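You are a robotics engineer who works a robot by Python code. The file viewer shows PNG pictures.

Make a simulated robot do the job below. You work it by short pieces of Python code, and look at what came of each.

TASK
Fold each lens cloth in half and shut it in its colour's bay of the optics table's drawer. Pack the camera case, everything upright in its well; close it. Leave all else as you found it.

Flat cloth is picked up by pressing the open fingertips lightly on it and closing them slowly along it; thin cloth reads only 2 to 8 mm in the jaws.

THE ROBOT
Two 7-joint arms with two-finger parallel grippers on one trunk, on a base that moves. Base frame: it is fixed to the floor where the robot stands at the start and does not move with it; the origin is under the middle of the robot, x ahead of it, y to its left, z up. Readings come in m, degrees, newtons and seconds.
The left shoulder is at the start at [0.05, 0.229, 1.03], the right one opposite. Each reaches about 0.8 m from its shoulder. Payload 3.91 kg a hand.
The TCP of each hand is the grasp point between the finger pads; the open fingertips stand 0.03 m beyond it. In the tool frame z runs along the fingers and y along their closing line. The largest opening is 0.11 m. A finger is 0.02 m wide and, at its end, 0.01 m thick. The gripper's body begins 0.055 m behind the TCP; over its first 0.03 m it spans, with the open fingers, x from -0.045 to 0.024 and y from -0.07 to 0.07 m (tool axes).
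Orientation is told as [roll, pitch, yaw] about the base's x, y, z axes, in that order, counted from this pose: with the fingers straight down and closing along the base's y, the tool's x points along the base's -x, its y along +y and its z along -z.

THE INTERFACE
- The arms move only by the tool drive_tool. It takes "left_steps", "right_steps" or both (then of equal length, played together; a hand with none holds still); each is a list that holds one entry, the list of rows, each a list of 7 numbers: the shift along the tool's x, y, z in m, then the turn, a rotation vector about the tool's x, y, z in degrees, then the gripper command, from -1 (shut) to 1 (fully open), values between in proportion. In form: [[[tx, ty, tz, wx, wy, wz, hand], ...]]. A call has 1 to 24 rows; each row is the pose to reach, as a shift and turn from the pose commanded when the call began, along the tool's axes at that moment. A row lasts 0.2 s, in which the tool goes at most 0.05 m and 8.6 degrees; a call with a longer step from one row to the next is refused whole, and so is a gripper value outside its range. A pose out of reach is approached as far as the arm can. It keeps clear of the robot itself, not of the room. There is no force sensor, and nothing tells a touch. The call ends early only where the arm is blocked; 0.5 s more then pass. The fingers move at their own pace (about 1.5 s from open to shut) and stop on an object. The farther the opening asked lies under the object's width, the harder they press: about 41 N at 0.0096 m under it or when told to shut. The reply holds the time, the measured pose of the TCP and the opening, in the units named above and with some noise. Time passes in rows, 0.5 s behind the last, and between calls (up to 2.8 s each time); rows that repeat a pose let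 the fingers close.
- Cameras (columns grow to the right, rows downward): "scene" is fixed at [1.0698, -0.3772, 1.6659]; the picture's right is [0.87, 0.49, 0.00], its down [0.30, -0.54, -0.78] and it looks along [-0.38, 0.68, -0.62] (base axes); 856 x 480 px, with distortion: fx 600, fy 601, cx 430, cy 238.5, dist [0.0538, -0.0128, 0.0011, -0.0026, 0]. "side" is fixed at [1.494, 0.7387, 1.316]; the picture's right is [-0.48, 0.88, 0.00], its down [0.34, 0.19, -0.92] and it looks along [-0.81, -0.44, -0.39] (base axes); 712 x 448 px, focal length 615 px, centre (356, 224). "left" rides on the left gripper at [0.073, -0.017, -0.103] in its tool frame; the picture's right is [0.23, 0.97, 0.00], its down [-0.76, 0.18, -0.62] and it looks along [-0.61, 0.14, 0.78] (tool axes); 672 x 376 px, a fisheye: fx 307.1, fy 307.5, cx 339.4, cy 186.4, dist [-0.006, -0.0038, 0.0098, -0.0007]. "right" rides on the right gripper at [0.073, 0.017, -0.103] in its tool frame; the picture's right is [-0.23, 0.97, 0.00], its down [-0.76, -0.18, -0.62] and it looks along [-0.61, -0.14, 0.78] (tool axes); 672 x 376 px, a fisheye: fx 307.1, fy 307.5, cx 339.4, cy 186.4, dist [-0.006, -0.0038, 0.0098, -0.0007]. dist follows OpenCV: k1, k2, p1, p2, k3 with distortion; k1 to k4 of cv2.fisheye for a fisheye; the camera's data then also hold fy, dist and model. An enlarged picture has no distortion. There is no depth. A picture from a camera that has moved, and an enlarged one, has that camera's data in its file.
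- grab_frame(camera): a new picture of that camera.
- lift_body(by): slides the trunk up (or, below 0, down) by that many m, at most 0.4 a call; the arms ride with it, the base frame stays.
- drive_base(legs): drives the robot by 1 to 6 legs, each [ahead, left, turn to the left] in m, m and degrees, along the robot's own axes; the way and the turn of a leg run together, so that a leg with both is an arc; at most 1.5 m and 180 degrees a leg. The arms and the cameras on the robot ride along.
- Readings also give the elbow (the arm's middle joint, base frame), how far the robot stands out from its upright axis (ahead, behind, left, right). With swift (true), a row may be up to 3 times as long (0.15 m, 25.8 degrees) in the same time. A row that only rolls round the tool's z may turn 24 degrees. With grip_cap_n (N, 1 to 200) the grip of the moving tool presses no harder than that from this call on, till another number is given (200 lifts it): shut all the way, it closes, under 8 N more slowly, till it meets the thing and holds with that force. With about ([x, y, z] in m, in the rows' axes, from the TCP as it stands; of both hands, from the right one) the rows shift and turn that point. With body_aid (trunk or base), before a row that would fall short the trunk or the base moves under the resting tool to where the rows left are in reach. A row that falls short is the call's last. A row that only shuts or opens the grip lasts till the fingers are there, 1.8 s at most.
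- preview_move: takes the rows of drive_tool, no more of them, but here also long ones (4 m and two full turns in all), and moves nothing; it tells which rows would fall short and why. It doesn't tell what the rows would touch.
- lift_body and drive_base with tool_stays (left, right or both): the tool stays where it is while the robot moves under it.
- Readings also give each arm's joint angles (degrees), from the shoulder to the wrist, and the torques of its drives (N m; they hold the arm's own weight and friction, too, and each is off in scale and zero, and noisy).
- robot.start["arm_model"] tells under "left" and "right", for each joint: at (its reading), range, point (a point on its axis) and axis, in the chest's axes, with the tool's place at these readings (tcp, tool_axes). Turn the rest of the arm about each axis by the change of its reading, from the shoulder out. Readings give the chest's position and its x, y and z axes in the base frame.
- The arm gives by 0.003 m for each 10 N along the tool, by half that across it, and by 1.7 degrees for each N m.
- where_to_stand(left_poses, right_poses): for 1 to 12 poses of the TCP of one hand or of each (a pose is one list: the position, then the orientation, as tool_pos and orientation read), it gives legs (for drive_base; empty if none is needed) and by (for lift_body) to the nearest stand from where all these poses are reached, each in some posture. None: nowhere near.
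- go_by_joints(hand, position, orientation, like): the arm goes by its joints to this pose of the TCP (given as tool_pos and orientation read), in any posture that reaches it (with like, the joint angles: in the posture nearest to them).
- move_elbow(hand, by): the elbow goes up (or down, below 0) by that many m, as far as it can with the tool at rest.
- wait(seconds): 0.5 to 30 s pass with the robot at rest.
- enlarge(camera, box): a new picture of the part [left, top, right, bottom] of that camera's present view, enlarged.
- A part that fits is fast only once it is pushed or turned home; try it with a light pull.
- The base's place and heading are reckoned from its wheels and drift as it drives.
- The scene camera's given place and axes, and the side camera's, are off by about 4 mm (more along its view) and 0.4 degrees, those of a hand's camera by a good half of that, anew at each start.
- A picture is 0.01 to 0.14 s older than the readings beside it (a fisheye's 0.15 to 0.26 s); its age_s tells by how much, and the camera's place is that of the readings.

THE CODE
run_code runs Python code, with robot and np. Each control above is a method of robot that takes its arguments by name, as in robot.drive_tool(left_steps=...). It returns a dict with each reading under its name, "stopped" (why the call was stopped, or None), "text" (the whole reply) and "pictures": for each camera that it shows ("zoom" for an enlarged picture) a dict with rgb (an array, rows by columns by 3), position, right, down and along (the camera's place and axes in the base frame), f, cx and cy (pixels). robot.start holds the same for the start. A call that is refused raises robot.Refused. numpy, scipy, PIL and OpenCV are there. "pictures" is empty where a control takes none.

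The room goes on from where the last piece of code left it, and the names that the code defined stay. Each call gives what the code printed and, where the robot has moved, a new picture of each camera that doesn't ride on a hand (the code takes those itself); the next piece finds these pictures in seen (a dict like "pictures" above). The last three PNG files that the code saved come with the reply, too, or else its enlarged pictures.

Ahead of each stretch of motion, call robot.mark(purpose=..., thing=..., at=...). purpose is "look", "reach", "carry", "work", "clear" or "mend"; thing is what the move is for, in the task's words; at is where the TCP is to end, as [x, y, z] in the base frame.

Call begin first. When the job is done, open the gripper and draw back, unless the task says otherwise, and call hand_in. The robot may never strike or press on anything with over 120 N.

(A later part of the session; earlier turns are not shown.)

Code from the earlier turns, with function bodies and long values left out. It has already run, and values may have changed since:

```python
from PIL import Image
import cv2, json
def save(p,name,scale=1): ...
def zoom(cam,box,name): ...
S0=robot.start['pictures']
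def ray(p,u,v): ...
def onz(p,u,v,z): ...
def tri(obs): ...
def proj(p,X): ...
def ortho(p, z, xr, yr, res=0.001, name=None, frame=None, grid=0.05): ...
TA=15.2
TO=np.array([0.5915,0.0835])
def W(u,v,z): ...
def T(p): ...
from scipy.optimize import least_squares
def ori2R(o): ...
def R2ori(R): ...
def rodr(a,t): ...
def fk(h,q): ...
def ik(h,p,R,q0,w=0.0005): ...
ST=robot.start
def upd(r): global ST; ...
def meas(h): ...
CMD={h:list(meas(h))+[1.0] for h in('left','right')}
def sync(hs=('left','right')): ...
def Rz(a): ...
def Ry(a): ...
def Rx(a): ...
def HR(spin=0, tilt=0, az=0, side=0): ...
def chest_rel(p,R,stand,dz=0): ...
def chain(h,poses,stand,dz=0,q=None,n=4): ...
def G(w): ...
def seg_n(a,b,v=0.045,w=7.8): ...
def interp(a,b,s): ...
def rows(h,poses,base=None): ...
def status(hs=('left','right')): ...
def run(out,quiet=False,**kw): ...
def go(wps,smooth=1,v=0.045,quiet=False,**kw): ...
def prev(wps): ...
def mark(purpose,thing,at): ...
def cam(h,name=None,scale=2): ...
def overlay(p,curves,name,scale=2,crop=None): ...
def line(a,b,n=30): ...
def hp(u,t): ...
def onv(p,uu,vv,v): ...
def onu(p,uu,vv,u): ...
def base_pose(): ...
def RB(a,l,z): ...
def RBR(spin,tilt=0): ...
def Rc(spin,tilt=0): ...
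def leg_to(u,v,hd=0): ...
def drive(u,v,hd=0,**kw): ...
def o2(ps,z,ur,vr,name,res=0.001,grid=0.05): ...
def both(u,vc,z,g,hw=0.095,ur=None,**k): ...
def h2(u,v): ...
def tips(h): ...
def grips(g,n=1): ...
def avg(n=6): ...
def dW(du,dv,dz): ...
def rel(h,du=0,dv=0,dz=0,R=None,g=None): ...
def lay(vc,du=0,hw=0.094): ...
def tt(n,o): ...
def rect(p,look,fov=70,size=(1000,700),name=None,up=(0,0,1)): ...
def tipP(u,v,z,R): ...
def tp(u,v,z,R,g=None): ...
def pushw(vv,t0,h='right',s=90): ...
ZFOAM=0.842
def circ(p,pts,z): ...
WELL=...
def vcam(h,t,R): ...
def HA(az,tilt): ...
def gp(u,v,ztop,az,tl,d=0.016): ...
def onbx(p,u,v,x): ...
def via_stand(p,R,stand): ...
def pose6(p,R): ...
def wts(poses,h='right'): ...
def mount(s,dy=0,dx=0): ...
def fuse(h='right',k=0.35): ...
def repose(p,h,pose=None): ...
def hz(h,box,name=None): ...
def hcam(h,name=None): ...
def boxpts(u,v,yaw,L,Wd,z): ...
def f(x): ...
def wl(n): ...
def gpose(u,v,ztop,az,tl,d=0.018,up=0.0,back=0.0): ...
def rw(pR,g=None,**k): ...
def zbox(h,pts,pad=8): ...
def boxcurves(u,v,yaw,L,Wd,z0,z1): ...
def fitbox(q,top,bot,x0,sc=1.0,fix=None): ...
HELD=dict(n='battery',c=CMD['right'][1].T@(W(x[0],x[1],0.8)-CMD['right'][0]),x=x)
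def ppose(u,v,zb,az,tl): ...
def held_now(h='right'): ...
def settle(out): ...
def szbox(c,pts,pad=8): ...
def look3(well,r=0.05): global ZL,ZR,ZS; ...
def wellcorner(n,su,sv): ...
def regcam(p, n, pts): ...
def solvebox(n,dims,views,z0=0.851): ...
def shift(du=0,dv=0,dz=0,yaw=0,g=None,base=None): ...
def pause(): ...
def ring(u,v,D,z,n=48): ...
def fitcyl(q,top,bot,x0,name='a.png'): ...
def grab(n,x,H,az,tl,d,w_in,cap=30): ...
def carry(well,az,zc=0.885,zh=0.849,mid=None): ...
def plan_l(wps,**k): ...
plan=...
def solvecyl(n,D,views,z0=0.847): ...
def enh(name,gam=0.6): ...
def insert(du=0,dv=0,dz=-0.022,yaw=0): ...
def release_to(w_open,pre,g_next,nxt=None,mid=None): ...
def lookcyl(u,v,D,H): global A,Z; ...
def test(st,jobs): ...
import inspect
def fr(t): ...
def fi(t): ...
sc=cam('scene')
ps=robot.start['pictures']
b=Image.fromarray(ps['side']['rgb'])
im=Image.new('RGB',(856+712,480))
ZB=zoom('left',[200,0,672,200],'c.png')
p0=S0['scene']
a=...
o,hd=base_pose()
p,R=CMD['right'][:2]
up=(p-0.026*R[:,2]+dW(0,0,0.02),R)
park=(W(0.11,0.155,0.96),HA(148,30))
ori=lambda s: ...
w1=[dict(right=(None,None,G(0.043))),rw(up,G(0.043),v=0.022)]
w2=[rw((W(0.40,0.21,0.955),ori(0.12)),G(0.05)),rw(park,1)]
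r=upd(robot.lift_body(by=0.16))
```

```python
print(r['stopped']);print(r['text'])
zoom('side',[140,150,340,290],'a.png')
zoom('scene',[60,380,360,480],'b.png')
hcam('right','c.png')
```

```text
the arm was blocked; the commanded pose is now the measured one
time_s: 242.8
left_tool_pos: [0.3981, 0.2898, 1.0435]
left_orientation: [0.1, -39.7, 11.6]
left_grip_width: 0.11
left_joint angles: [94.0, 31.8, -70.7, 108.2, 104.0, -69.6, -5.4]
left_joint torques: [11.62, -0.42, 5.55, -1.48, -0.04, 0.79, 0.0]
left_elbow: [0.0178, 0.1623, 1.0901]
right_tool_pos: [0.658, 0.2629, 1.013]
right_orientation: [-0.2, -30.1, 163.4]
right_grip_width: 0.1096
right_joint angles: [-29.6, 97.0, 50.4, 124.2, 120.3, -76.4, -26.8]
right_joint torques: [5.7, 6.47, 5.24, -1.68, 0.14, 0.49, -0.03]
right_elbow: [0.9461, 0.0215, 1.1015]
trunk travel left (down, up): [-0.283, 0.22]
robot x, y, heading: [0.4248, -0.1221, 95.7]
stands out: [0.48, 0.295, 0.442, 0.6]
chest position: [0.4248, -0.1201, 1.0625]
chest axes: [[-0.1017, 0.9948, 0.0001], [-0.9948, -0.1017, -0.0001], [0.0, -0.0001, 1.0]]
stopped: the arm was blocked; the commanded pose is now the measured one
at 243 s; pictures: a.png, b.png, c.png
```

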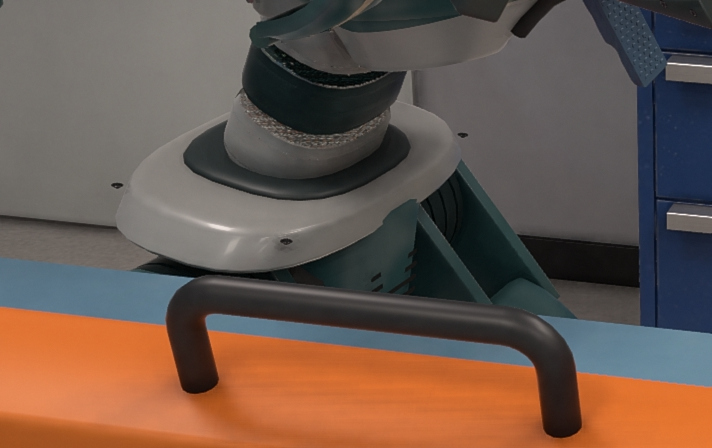

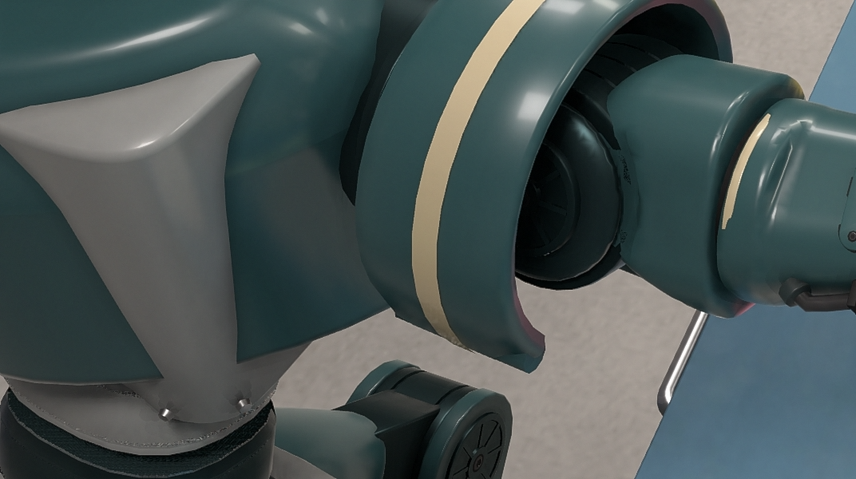

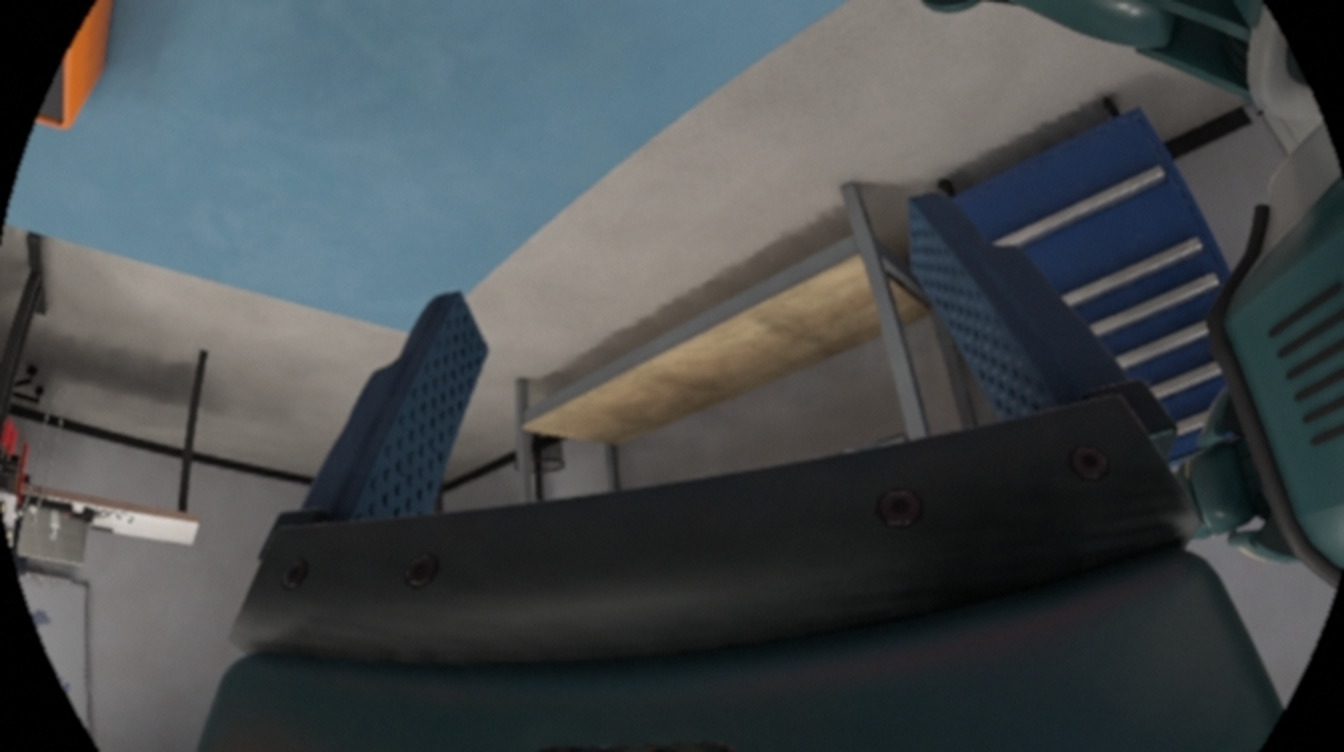

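```python
sc=cam('scene');s0=S0['scene']['rgb']
def side_by_side(box,name,k=6):
    a=Image.fromarray(s0).crop(box);b=Image.fromarray(sc['rgb']).crop(box)
    w_,h_=a.size;im=Image.new('RGB',(2*w_*k+10,h_*k))
    im.paste(a.resize((w_*k,h_*k),Image.LANCZOS),(0,0));im.paste(b.resize((w_*k,h_*k),Image.LANCZOS),(w_*k+10,0));im.save(name)
side_by_side((270,400,350,480),'a.png',7)
def shiftof(box):
    a=cv2.cvtColor(s0[box[1]:box[3],box[0]:box[2]],cv2.COLOR_RGB2GRAY).astype(np.float32);b=cv2.cvtColor(sc['rgb'][box[1]:box[3],box[0]:box[2]],cv2.COLOR_RGB2GRAY).astype(np.float32)
    return np.round(cv2.phaseCorrelate(a,b,cv2.createHanningWindow(a.shape[::-1],cv2.CV_32F))[0],2)
print('handle',shiftof((280,428,312,476)),'lid',shiftof((690,180,800,390)),'case corner',shiftof((630,420,710,478)),'table edge',shiftof((750,400,800,478)))
sd=cam('side')
for uv in((118,225),(230,272),(460,140),(380,235)):
    zz=zoom('side',[140,150,340,290],'b.png') if uv==(118,225) else zz
    print(uv,[T(onz(zz,*uv,z)).round(3) for z in(0.66,0.70,0.74)])
hcam('left','c.png')
```

```text
handle [-0.01  0.06] lid [0.05 0.04] case corner [ 0.02 -0.09] table edge [0.1  0.03]
(118, 225) [array([-0.368, -0.488,  0.66 ]), array([-0.282, -0.435,  0.7  ]), array([-0.196, -0.381,  0.74 ])]
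(230, 272) [array([-0.298, -0.348,  0.66 ]), array([-0.216, -0.302,  0.7  ]), array([-0.135, -0.257,  0.74 ])]
(460, 140) [array([-0.639, -0.276,  0.66 ]), array([-0.537, -0.235,  0.7  ]), array([-0.434, -0.194,  0.74 ])]
(380, 235) [array([-0.4  , -0.259,  0.66 ]), array([-0.312, -0.219,  0.7  ]), array([-0.224, -0.179,  0.74 ])]
at 243 s; pictures: a.png, b.png, c.png
```

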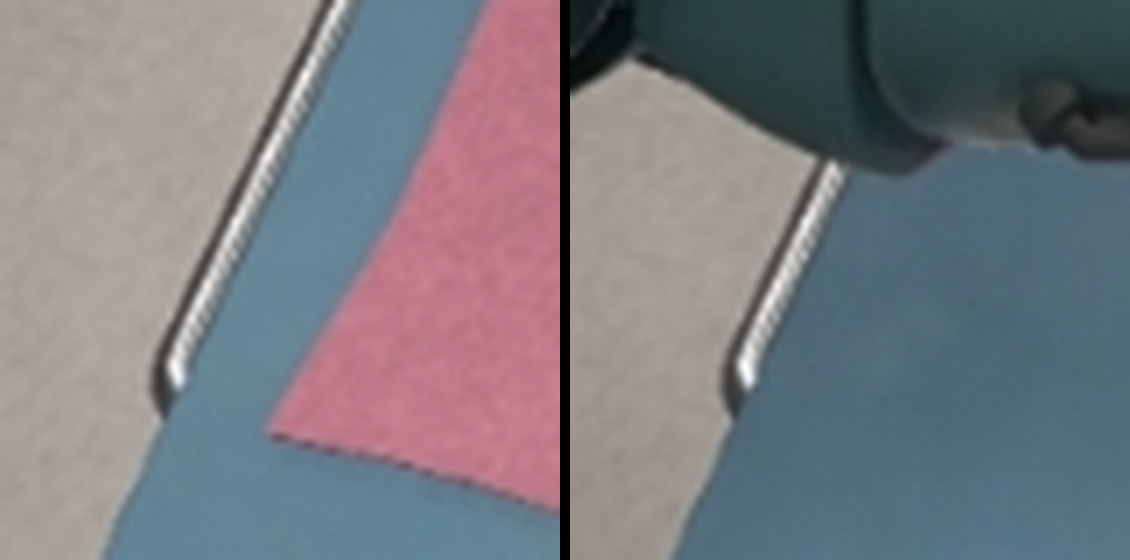

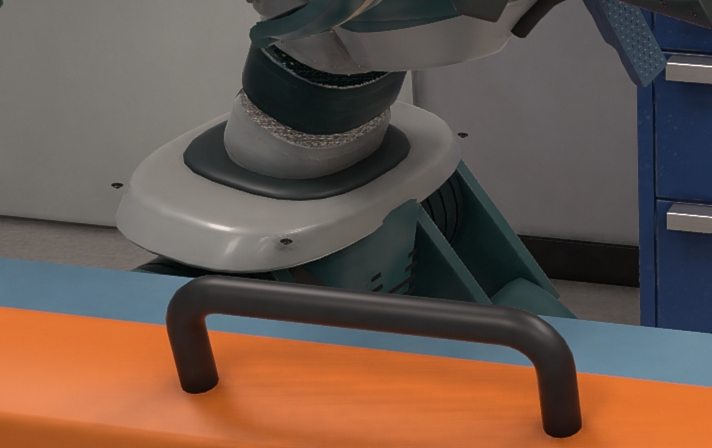

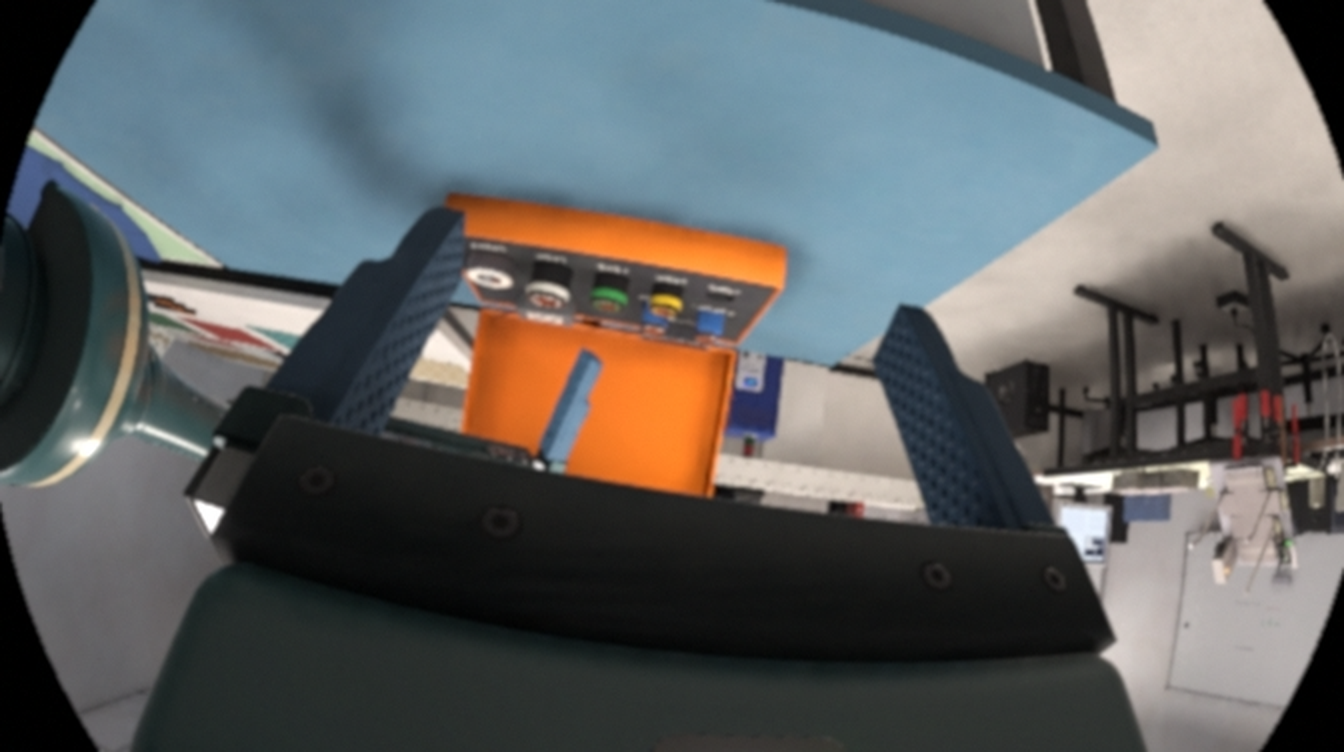

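```python
mark('reach','red lens',W(0.65,0.18,0.85))
r=drive(-0.40,0.80,30)
if r['stopped'] is None:
    r=upd(robot.lift_body(by=0.11));sync();print(r['stopped']);status();print(ST['stands out'],T(np.array(ST['left_elbow'])),T(np.array(ST['right_elbow'])),ST['chest position'])
hcam('right','a.png');hcam('left','b.png')
```

```text
drive None t 249.7 base T [-0.3963  0.8208  0.    ] hd 28.3 chest [-0.0076, 0.7727, 1.0623]
None
  left T [-0.0273  1.0017  1.1531] err mm [0. 0. 0.] ang 0.0 w 0.11 q [94, 32, -71, 108, 104, -70, -5]
  right T [0.0463 0.7522 1.1225] err mm [0. 0. 0.] ang 0.0 w 0.1096 q [-30, 97, 50, 124, 120, -76, -27]
[0.48, 0.295, 0.442, 0.6] [-0.2896  1.3051  1.1974] [-0.0674  0.3929  1.2128] [-0.0062, 0.7744, 1.1731]
at 252 s; pictures: scene, side, a.png, b.png
```

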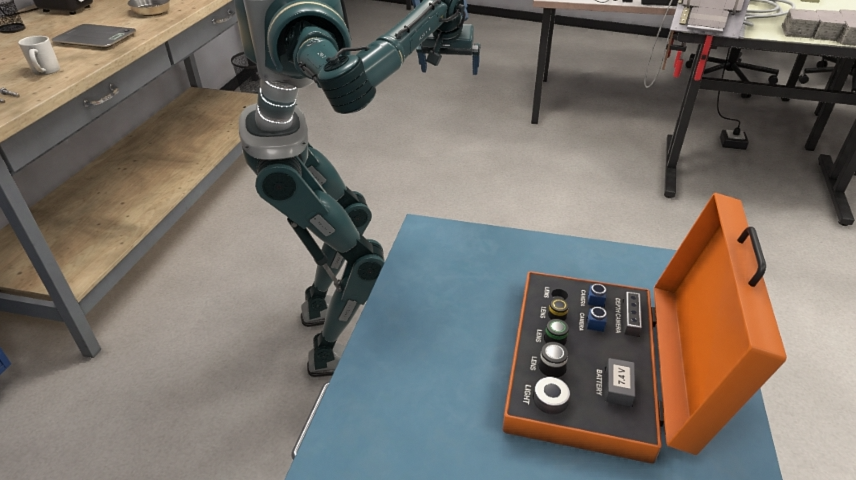

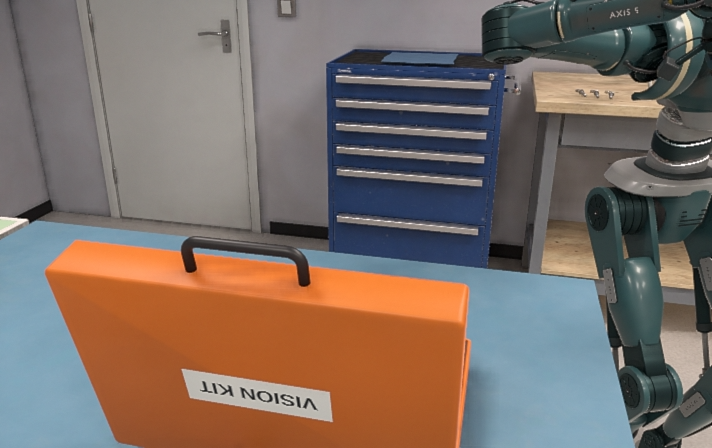

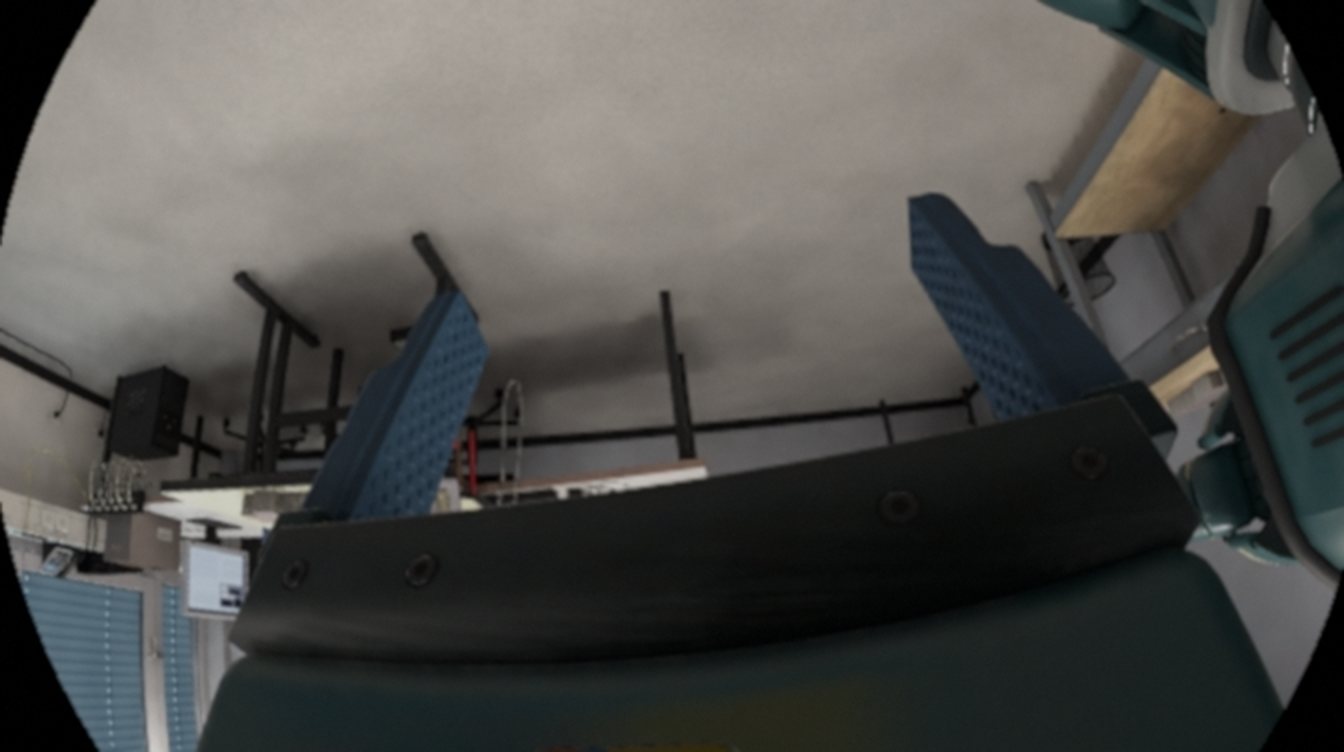

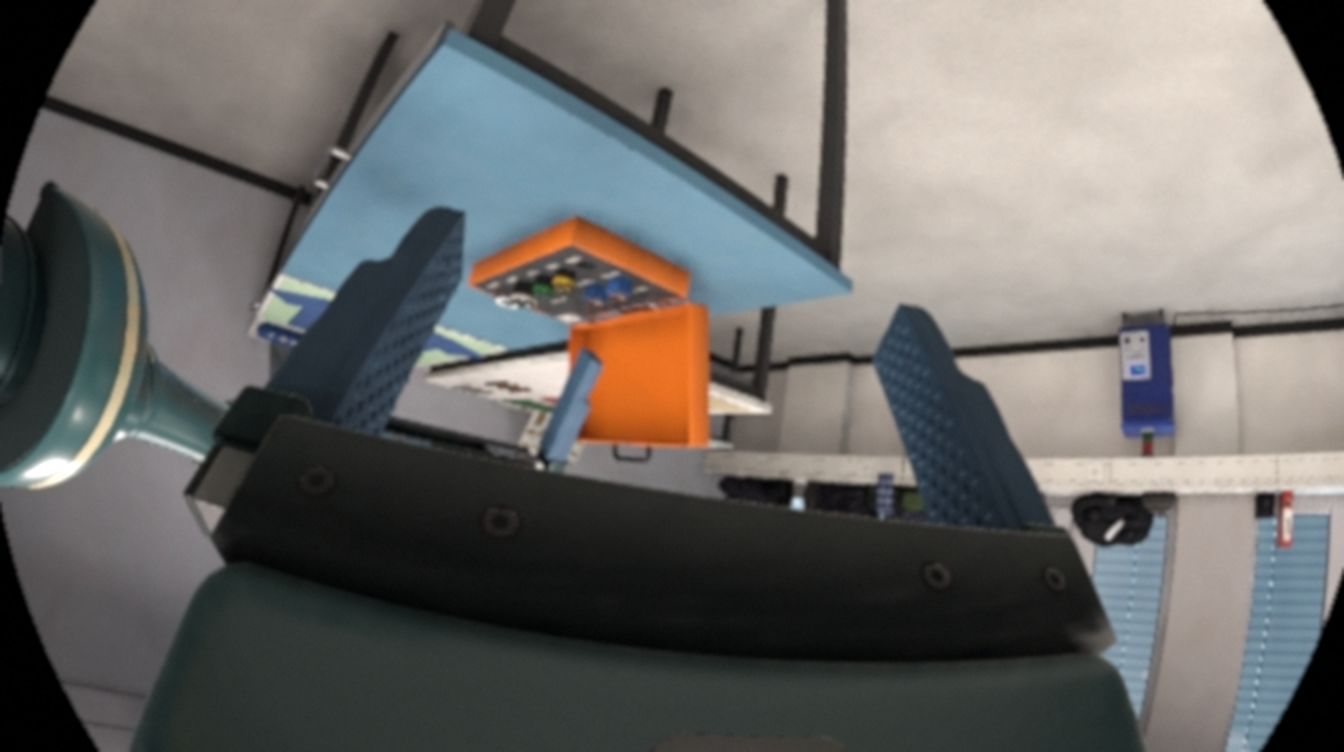

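```python
A=hcam('left','b.png')
Zc=hz('left',[205,0,245,40],'a.png');Zd=hz('left',[405,120,445,160],'c.png')
print(T(onz(A,445/2,37/2,0.8)),T(onz(A,851/2,290/2,0.8)))
print('scene corners',T(onz(S0['scene'],407,214,0.8)))
overlay(A,[np.array([W(0,-0.58,0.8)]+[W(0,v,0.8) for v in np.linspace(-0.58,0.58,30)]+[W(u,0.58,0.8) for u in np.linspace(0,0.742,30)]+[W(0.742,v,0.8) for v in np.linspace(0.58,-0.58,30)])],'b.png')
```

```text
[-0.0241  0.602   0.8   ] [0.699 0.595 0.8  ]
scene corners [0.0016 0.5701 0.8   ]
at 252 s; pictures: a.png, c.png, b.png
```

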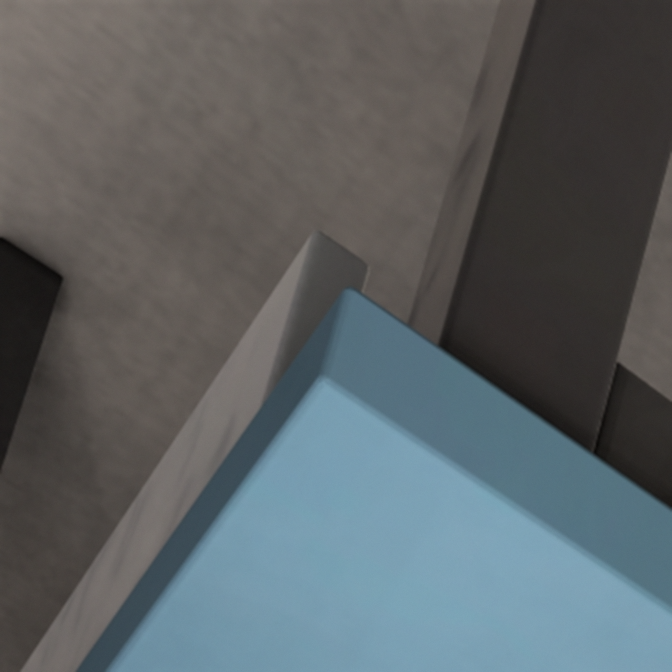

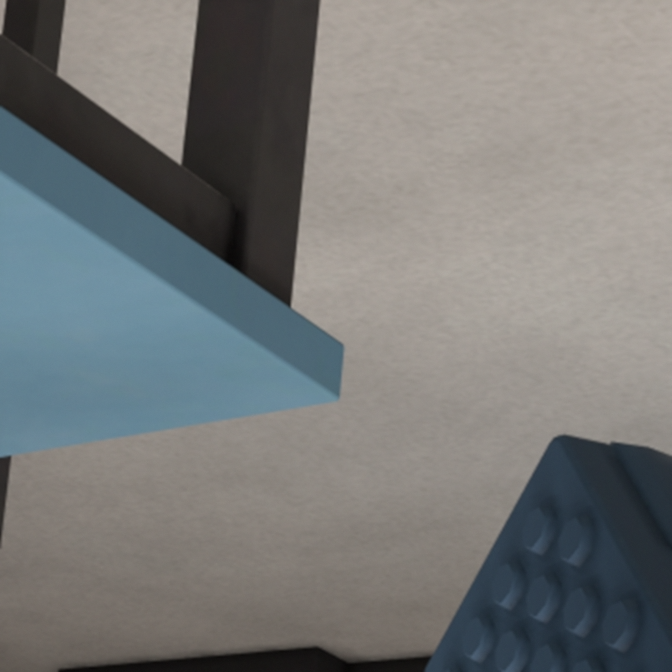

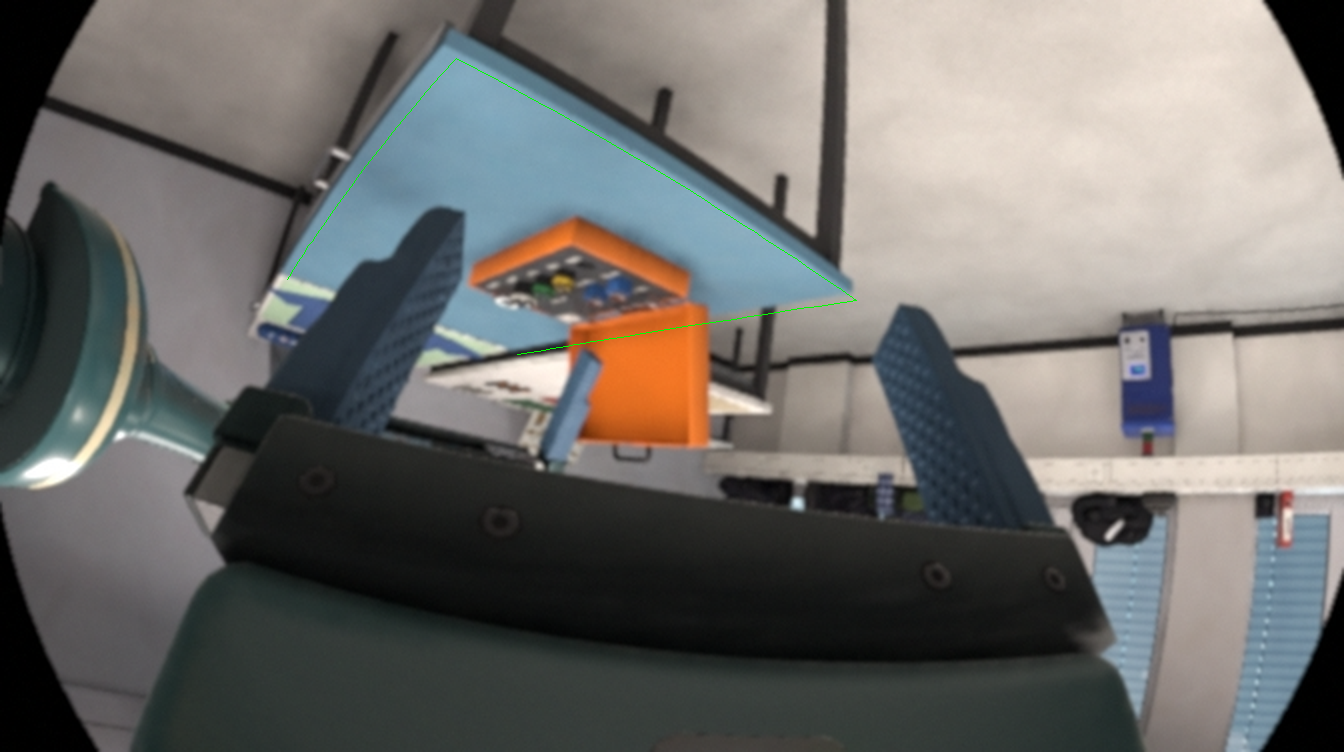

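```python
r=drive(0.392,0.868,-107)
status();print(T(np.array(ST['left_elbow'])),T(np.array(ST['right_elbow'])))
pause()
AR=hcam('right','a.png');AL=hcam('left','b.png')
```

```text
drive None t 258.1 base T [0.3906 0.8419 0.    ] hd -110.8 chest [0.7456, 1.0022, 1.1718]
  left T [0.227  0.4698 1.1539] err mm [0. 0. 0.] ang 0.0 w 0.11 q [94, 32, -71, 108, 104, -70, -5]
  right T [0.0085 0.6099 1.1239] err mm [0. 0. 0.] ang 0.0 w 0.1096 q [-30, 97, 50, 124, 120, -76, -27]
[0.6283 0.4093 1.2013] [-0.1409  0.9532  1.2138]
at 259 s; pictures: scene, side, a.png, b.png
```

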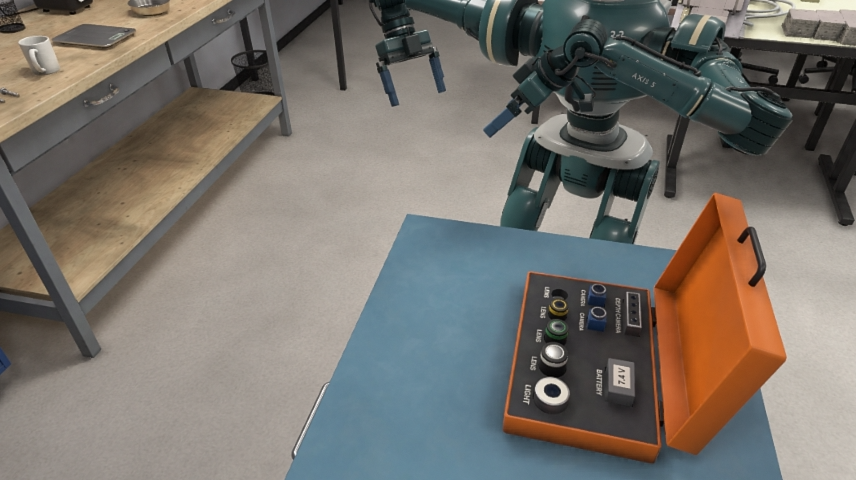

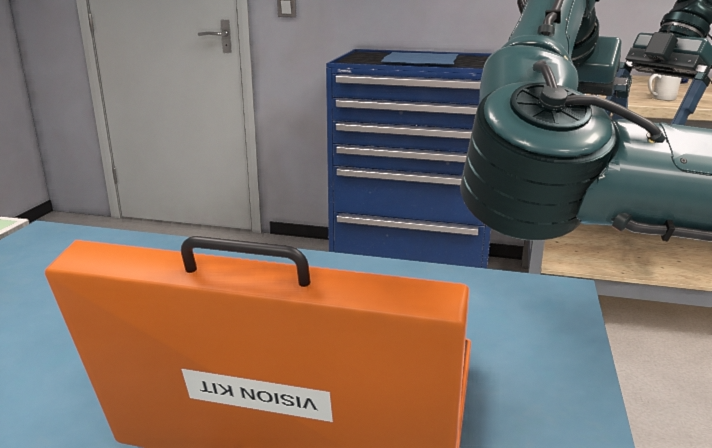

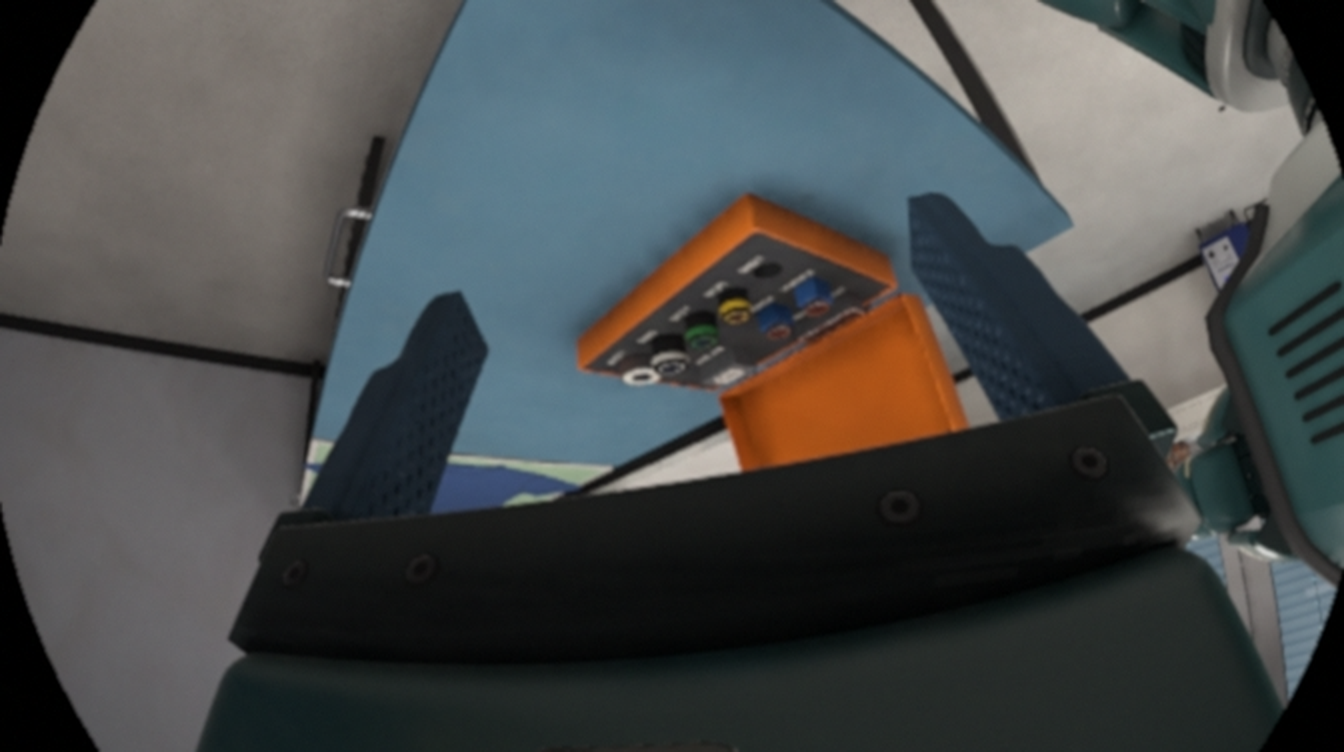

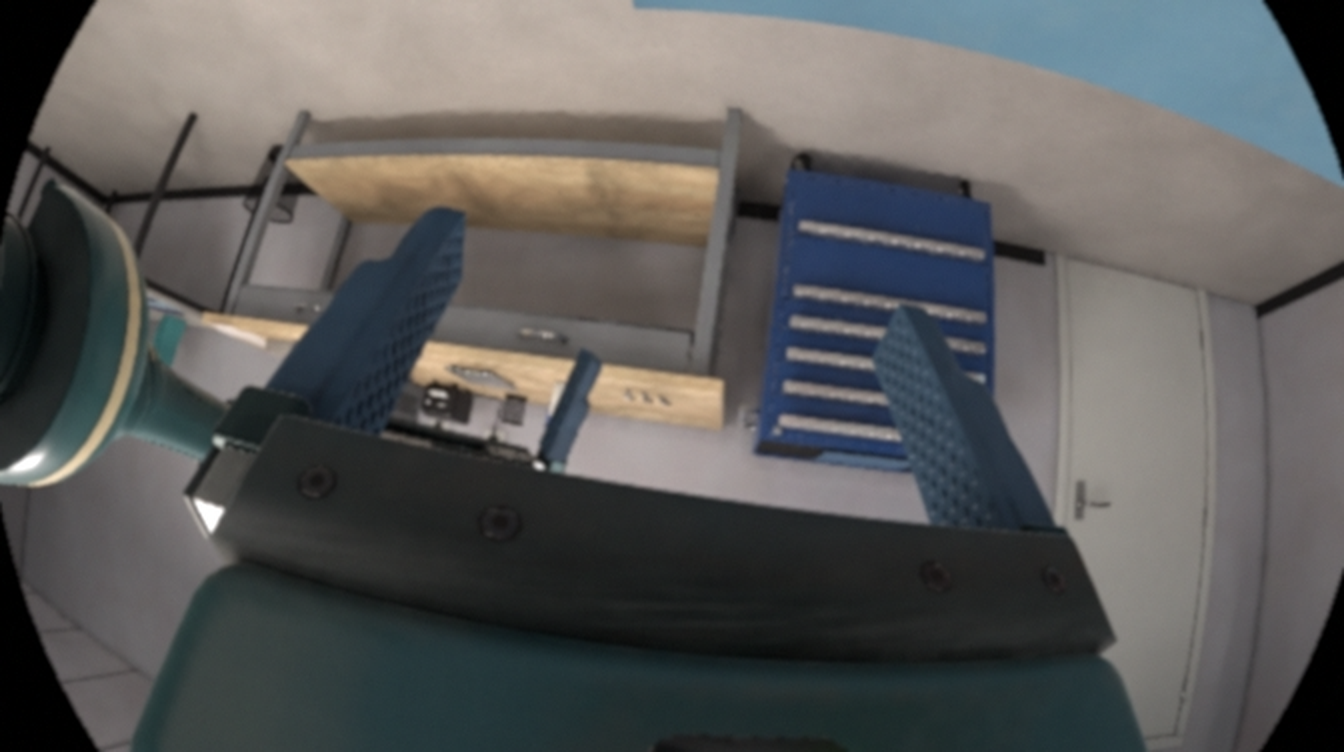

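```python
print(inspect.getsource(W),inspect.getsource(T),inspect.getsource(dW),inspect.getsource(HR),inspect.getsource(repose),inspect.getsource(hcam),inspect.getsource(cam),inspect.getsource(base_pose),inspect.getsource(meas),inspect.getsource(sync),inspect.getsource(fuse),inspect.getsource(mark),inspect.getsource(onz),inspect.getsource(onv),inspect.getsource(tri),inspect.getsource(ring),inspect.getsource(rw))
ZA=hz('right',[345,85,465,185],'a.png')
ZA2=hz('right',[280,130,390,215],'b.png')
ZS0=zoom('scene',[490,255,700,475],'c.png')
```

```text
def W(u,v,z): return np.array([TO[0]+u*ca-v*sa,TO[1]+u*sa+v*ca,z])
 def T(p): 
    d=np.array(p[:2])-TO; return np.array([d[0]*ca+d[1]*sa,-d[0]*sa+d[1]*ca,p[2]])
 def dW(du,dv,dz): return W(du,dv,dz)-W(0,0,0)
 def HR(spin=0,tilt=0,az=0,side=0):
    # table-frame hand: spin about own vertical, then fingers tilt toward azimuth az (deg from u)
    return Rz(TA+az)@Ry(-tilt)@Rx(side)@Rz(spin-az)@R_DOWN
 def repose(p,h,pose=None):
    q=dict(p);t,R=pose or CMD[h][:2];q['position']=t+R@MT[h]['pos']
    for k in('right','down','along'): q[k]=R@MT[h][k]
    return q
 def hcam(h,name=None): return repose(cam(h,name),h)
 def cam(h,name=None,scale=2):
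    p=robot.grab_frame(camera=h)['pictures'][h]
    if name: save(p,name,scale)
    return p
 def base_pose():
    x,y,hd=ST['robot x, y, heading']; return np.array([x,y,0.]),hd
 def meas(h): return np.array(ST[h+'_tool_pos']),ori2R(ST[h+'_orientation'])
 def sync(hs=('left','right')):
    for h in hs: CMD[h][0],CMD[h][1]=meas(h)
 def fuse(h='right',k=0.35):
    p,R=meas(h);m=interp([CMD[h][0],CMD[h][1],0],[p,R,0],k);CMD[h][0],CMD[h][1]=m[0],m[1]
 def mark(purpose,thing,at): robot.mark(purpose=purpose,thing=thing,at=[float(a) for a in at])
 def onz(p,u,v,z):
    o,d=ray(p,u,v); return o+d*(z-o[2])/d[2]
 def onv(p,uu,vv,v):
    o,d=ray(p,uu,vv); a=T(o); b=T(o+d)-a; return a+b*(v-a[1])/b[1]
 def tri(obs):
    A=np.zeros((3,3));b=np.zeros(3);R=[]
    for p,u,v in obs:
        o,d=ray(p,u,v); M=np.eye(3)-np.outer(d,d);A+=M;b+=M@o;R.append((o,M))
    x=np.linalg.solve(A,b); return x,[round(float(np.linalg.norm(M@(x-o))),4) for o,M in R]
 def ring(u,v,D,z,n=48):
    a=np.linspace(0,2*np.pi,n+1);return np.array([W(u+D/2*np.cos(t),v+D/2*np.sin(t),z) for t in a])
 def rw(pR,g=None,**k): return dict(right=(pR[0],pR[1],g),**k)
at 259 s; pictures: a.png, b.png, c.png
```

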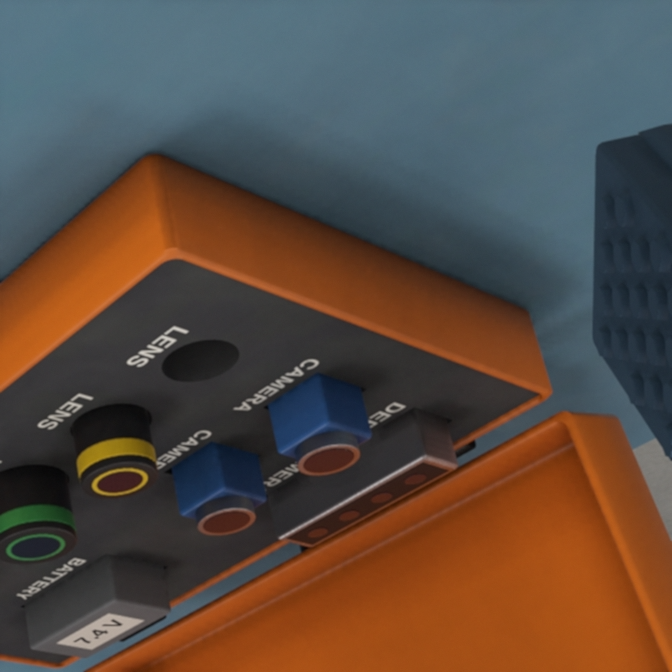

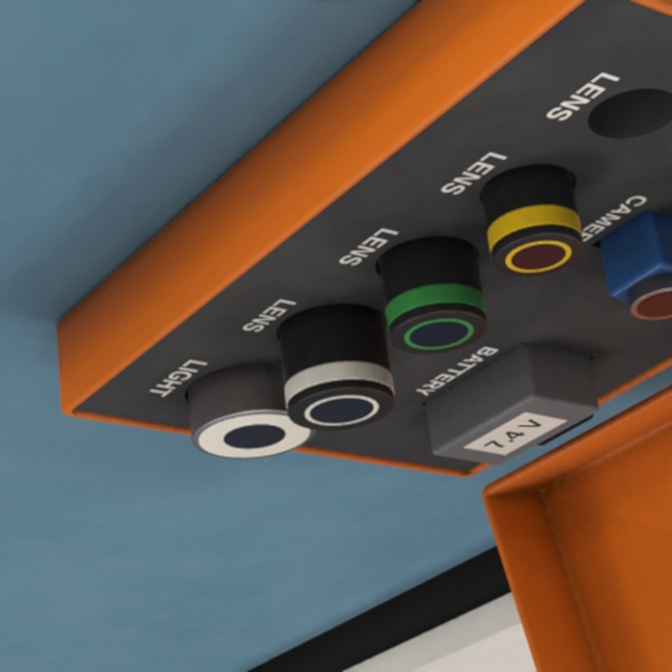

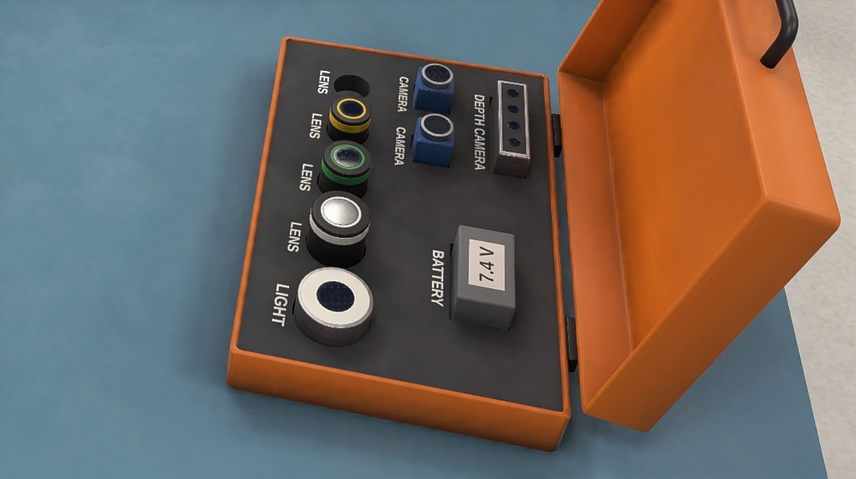

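```python
Pm=np.array([T(onz(ZS0,*uv,ZFOAM))[:2] for uv in((287,40),(547,77),(238,347),(563,409))]+[WELL['L1'][:2]])
obs=[(ZA,(173,259)),(ZA,(538,395)),(ZA2,(75,409)),(ZA2,(470,471)),(ZA,(200.5,360))]
print(Pm);print(np.array([T(onz(p,*uv,ZFOAM))[:2] for p,uv in obs]))
c0=np.array([0.45,0.25])
def f(x,free=1):
    Q=(Rz(x[2])[:2,:2]@(Pm-c0).T).T+c0+x[:2]
    return np.concatenate([proj(p,W(*q,ZFOAM+free*x[3]))[0]-uv for (p,uv),q in zip(obs,Q)]+[[x[3]*100]])
for fr_ in(0,1):
    s=least_squares(f,[0,0,0,0],args=(fr_,),x_scale=[1e-3,1e-3,1,1e-3]);print(s.x,s.fun.round(1))
Zk=hz('right',[515,92,555,132],'a.png')
ZL0=hz('left',[297,0,337,30],'b.png')
print(T(onz(AR,1072/2,225/2,0.8)),T(onz(AL,634/2,8/2,0.8)))
```

```text
[[0.3193 0.377 ]
 [0.5539 0.3829]
 [0.3225 0.0288]
 [0.5522 0.0324]
 [0.3831 0.3278]]
[[0.3107 0.3659]
 [0.5399 0.3634]
 [0.3063 0.012 ]
 [0.5394 0.0096]
 [0.3705 0.3171]]
[-0.0125 -0.0158 -1.5606  0.    ] [-3.   1.6  8.1  1.5  0.2 -4.4 -3.3 -4.1 -1.6  5.1  0. ]
[-0.0116 -0.0167 -1.5874 -0.0008] [-2.8  1.8  7.3  1.5  0.9 -5.  -3.4 -4.6 -1.6  5.  -0.1]
[0.7188 0.5695 0.8   ] [-0.0114  0.5792  0.8   ]
at 259 s; pictures: a.png, b.png
```

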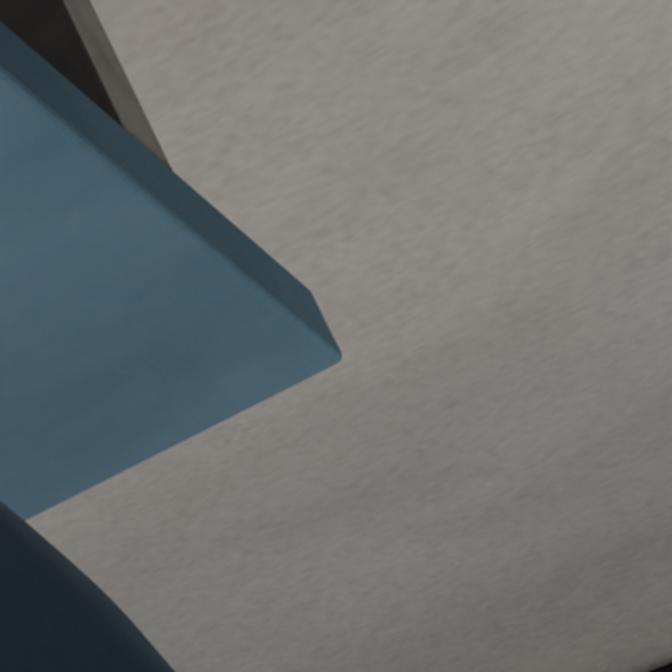

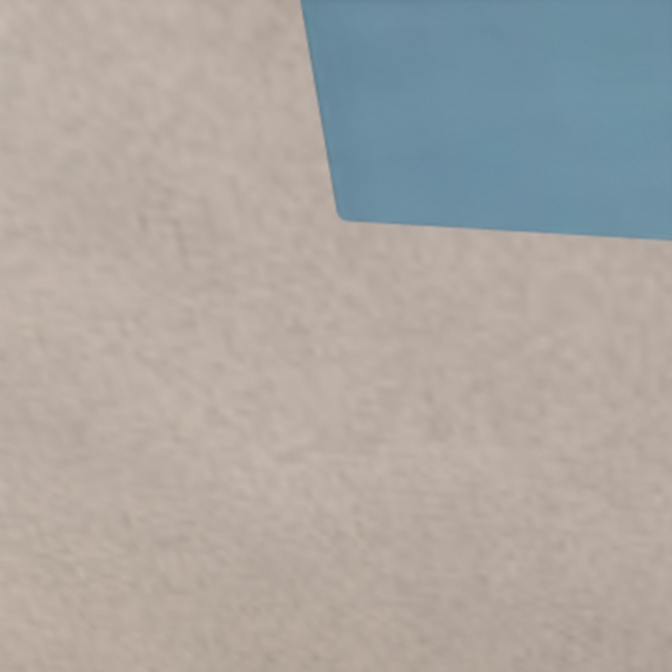

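```python
TO_old,TA_old=np.array(TO).copy(),TA
L1w=onz(ZA,200.5,360,ZFOAM)
TA=TA_old-0.68;ca,sa=np.cos(np.radians(TA)),np.sin(np.radians(TA))
TO=L1w[:2]-np.array([WELL['L1'][0]*ca-WELL['L1'][1]*sa,WELL['L1'][0]*sa+WELL['L1'][1]*ca])
OFF=np.zeros(2)
def resc(p):
    q=dict(p);Q=Rz(TA-TA_old)
    q['position']=Q@(np.array(p['position'])-np.r_[TO_old,0])+np.r_[TO,0]
    for k in('right','down','along'): q[k]=Q@np.array(p[k])
    return q
print(np.array([T(onz(p,*uv,ZFOAM))[:2] for p,uv in obs]));print(T(onz(resc(ZS0),351,87,ZFOAM)))
o,hd=base_pose();print('base',T(o),hd-TA,'shoulder',T(np.array(ST['chest position'])+Rz(hd)@np.array([0.05,0.229,0])));status()
def lw(pR,g=None,**k): return dict(left=(pR[0],pR[1],g),**k)
def gposeL(u,v,ztop,az,tl,d=0.014,f=0.005,up=0,back=0):
    R=HA(az,tl);return tipP(u+f*np.cos(np.radians(az)),v+f*np.sin(np.radians(az)),ztop-d+up,R)-back*R[:,2],R
def simL(wps,q0=None,show=True):
    out=plan(wps)['left'];q=np.array(q0 if q0 is not None else ST['left_joint angles'],float)
    c=np.array(ST['chest position']);Q=np.array(ST['chest axes']).T
    for i,(p,R,g) in enumerate(out):
        q,e=ik('left',Q.T@(p-c),Q.T@R,q);pts=fk('left',q)[2]
        if show and (i%3==0 or i==len(out)-1): print(i,T(p).round(3),q.round(0).astype(int).tolist(),'elb',T(c+Q@pts[3]).round(2),'wr',T(c+Q@pts[5]).round(2),'e %.4f'%e)
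    return q
LR=(0.6415,0.180);AZ,TL=192,48
pre=gposeL(*LR,0.844,AZ,TL,back=0.06);gp=gposeL(*LR,0.844,AZ,TL)
wA=[lw((W(0.56,0.42,1.165),HA(180,43)),G(0.08)),lw((W(0.735,0.31,1.15),HA(190,47)),G(0.055)),lw((W(0.745,0.225,1.0),HA(AZ,TL)),G(0.055)),lw(pre,G(0.055),v=0.035)]
HELD.clear();HELD.update(n='red lens',c=gp[1].T@(W(*LR,0.8)-gp[0]),az=AZ,tl=TL,H=0.044)
w=wl('L1')
wB=[lw(gp),lw(ppose(0.675,0.19,0.835,AZ,TL)),lw(ppose(0.70,0.33,0.87,200,TL)),lw(ppose(0.66,0.45,0.875,210,TL)),lw(ppose(0.52,0.45,0.885,228,TL)),lw(ppose(0.40,0.35,0.88,240,TL)),lw(ppose(*w,0.849,240,TL)),lw(ppose(*w,0.822,240,TL))]
r=prev(wA+wB)
qL1=simL(wA+wB)
```

```text
[[0.3227 0.3759]
 [0.5519 0.3761]
 [0.3225 0.022 ]
 [0.5556 0.0223]
 [0.3831 0.3278]]
[0.3823 0.3272 0.842 ]
base [0.397  0.8526 0.    ] -110.11999999999999 shoulder [0.5937 0.7309 1.1717]
  left T [0.2379 0.4783 1.1537] err mm [ 0.1 -0.5 -0.2] ang 0.1 w 0.11 q [94, 32, -71, 108, 104, -70, -5]
  right T [0.0176 0.6159 1.1238] err mm [-0.  -0.3 -0.1] ang 0.0 w 0.1096 q [-30, 97, 50, 124, 120, -76, -27]
left hand would fall short: row 9, 10, 11, 12 (row 9: joint 4 at its end (1 is at the shoulder); short by 0.046 m and 6.0 degrees; another posture of the arm reaches the last pose; with body_aid the robot looks for a place from which the rows are in reach)
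0 [0.278 0.471 1.155] [93, 39, -69, 113, 106, -70, -6] elb [0.68 0.43 1.19] wr [0.4  0.45 1.3 ] e 0.0000
3 [0.399 0.449 1.159] [90, 63, -63, 122, 116, -73, -15] elb [0.79 0.49 1.18] wr [0.52 0.43 1.3 ] e 0.0000
6 [0.52  0.427 1.164] [87, 86, -60, 120, 127, -77, -32] elb [0.87 0.59 1.18] wr [0.65 0.42 1.3 ] e 0.0000
9 [0.63  0.376 1.159] [85, 96, -63, 105, 132, -84, -50] elb [0.89 0.63 1.18] wr [0.76 0.39 1.29] e 0.0000
12 [0.727 0.31  1.141] [83, 93, -65, 81, 131, -90, -65] elb [0.88 0.62 1.18] wr [0.86 0.33 1.27] e 0.0000
15 [0.742 0.246 1.038] [74, 83, -73, 64, 135, -82, -82] elb [0.86 0.57 1.16] wr [0.88 0.27 1.17] e 0.0000
18 [0.724 0.209 0.945] [66, 72, -75, 50, 139, -76, -92] elb [0.83 0.53 1.13] wr [0.86 0.24 1.07] e 0.0000
21 [0.68  0.188 0.87 ] [60, 61, -76, 40, 141, -71, -98] elb [0.79 0.5  1.09] wr [0.82 0.22 1.  ] e 0.0000
24 [0.689 0.201 0.883] [60, 66, -76, 47, 141, -69, -96] elb [0.81 0.52 1.1 ] wr [0.83 0.23 1.01] e 0.0000
27 [0.71  0.3   0.911] [53, 92, -79, 84, 150, -51, -92] elb [0.88 0.61 1.17] wr [0.84 0.34 1.04] e 0.0000
30 [0.689 0.418 0.923] [52, 113, -90, 117, 156, -30, -94] elb [0.9  0.71 1.23] wr [0.81 0.48 1.05] e 0.0000
33 [0.603 0.461 0.93 ] [34, 114, -79, 140, 162, 5, -89] elb [0.89 0.68 1.26] wr [0.71 0.55 1.06] e 0.0000
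36 [0.501 0.438 0.934] [-43, 127, -2, 142, 162, 39, -53] elb [0.78 0.51 1.29] wr [0.6  0.53 1.05] e 0.0202
39 [0.412 0.366 0.923] [-58, 145, 13, 129, 162, 47, -31] elb [0.68 0.46 1.29] wr [0.53 0.48 1.03] e 0.0425
41 [0.392 0.343 0.872] [-64, 145, 17, 121, 162, 39, -31] elb [0.67 0.45 1.27] wr [0.52 0.45 1.01] e 0.0505
at 259 s; pictures: scene, side
```

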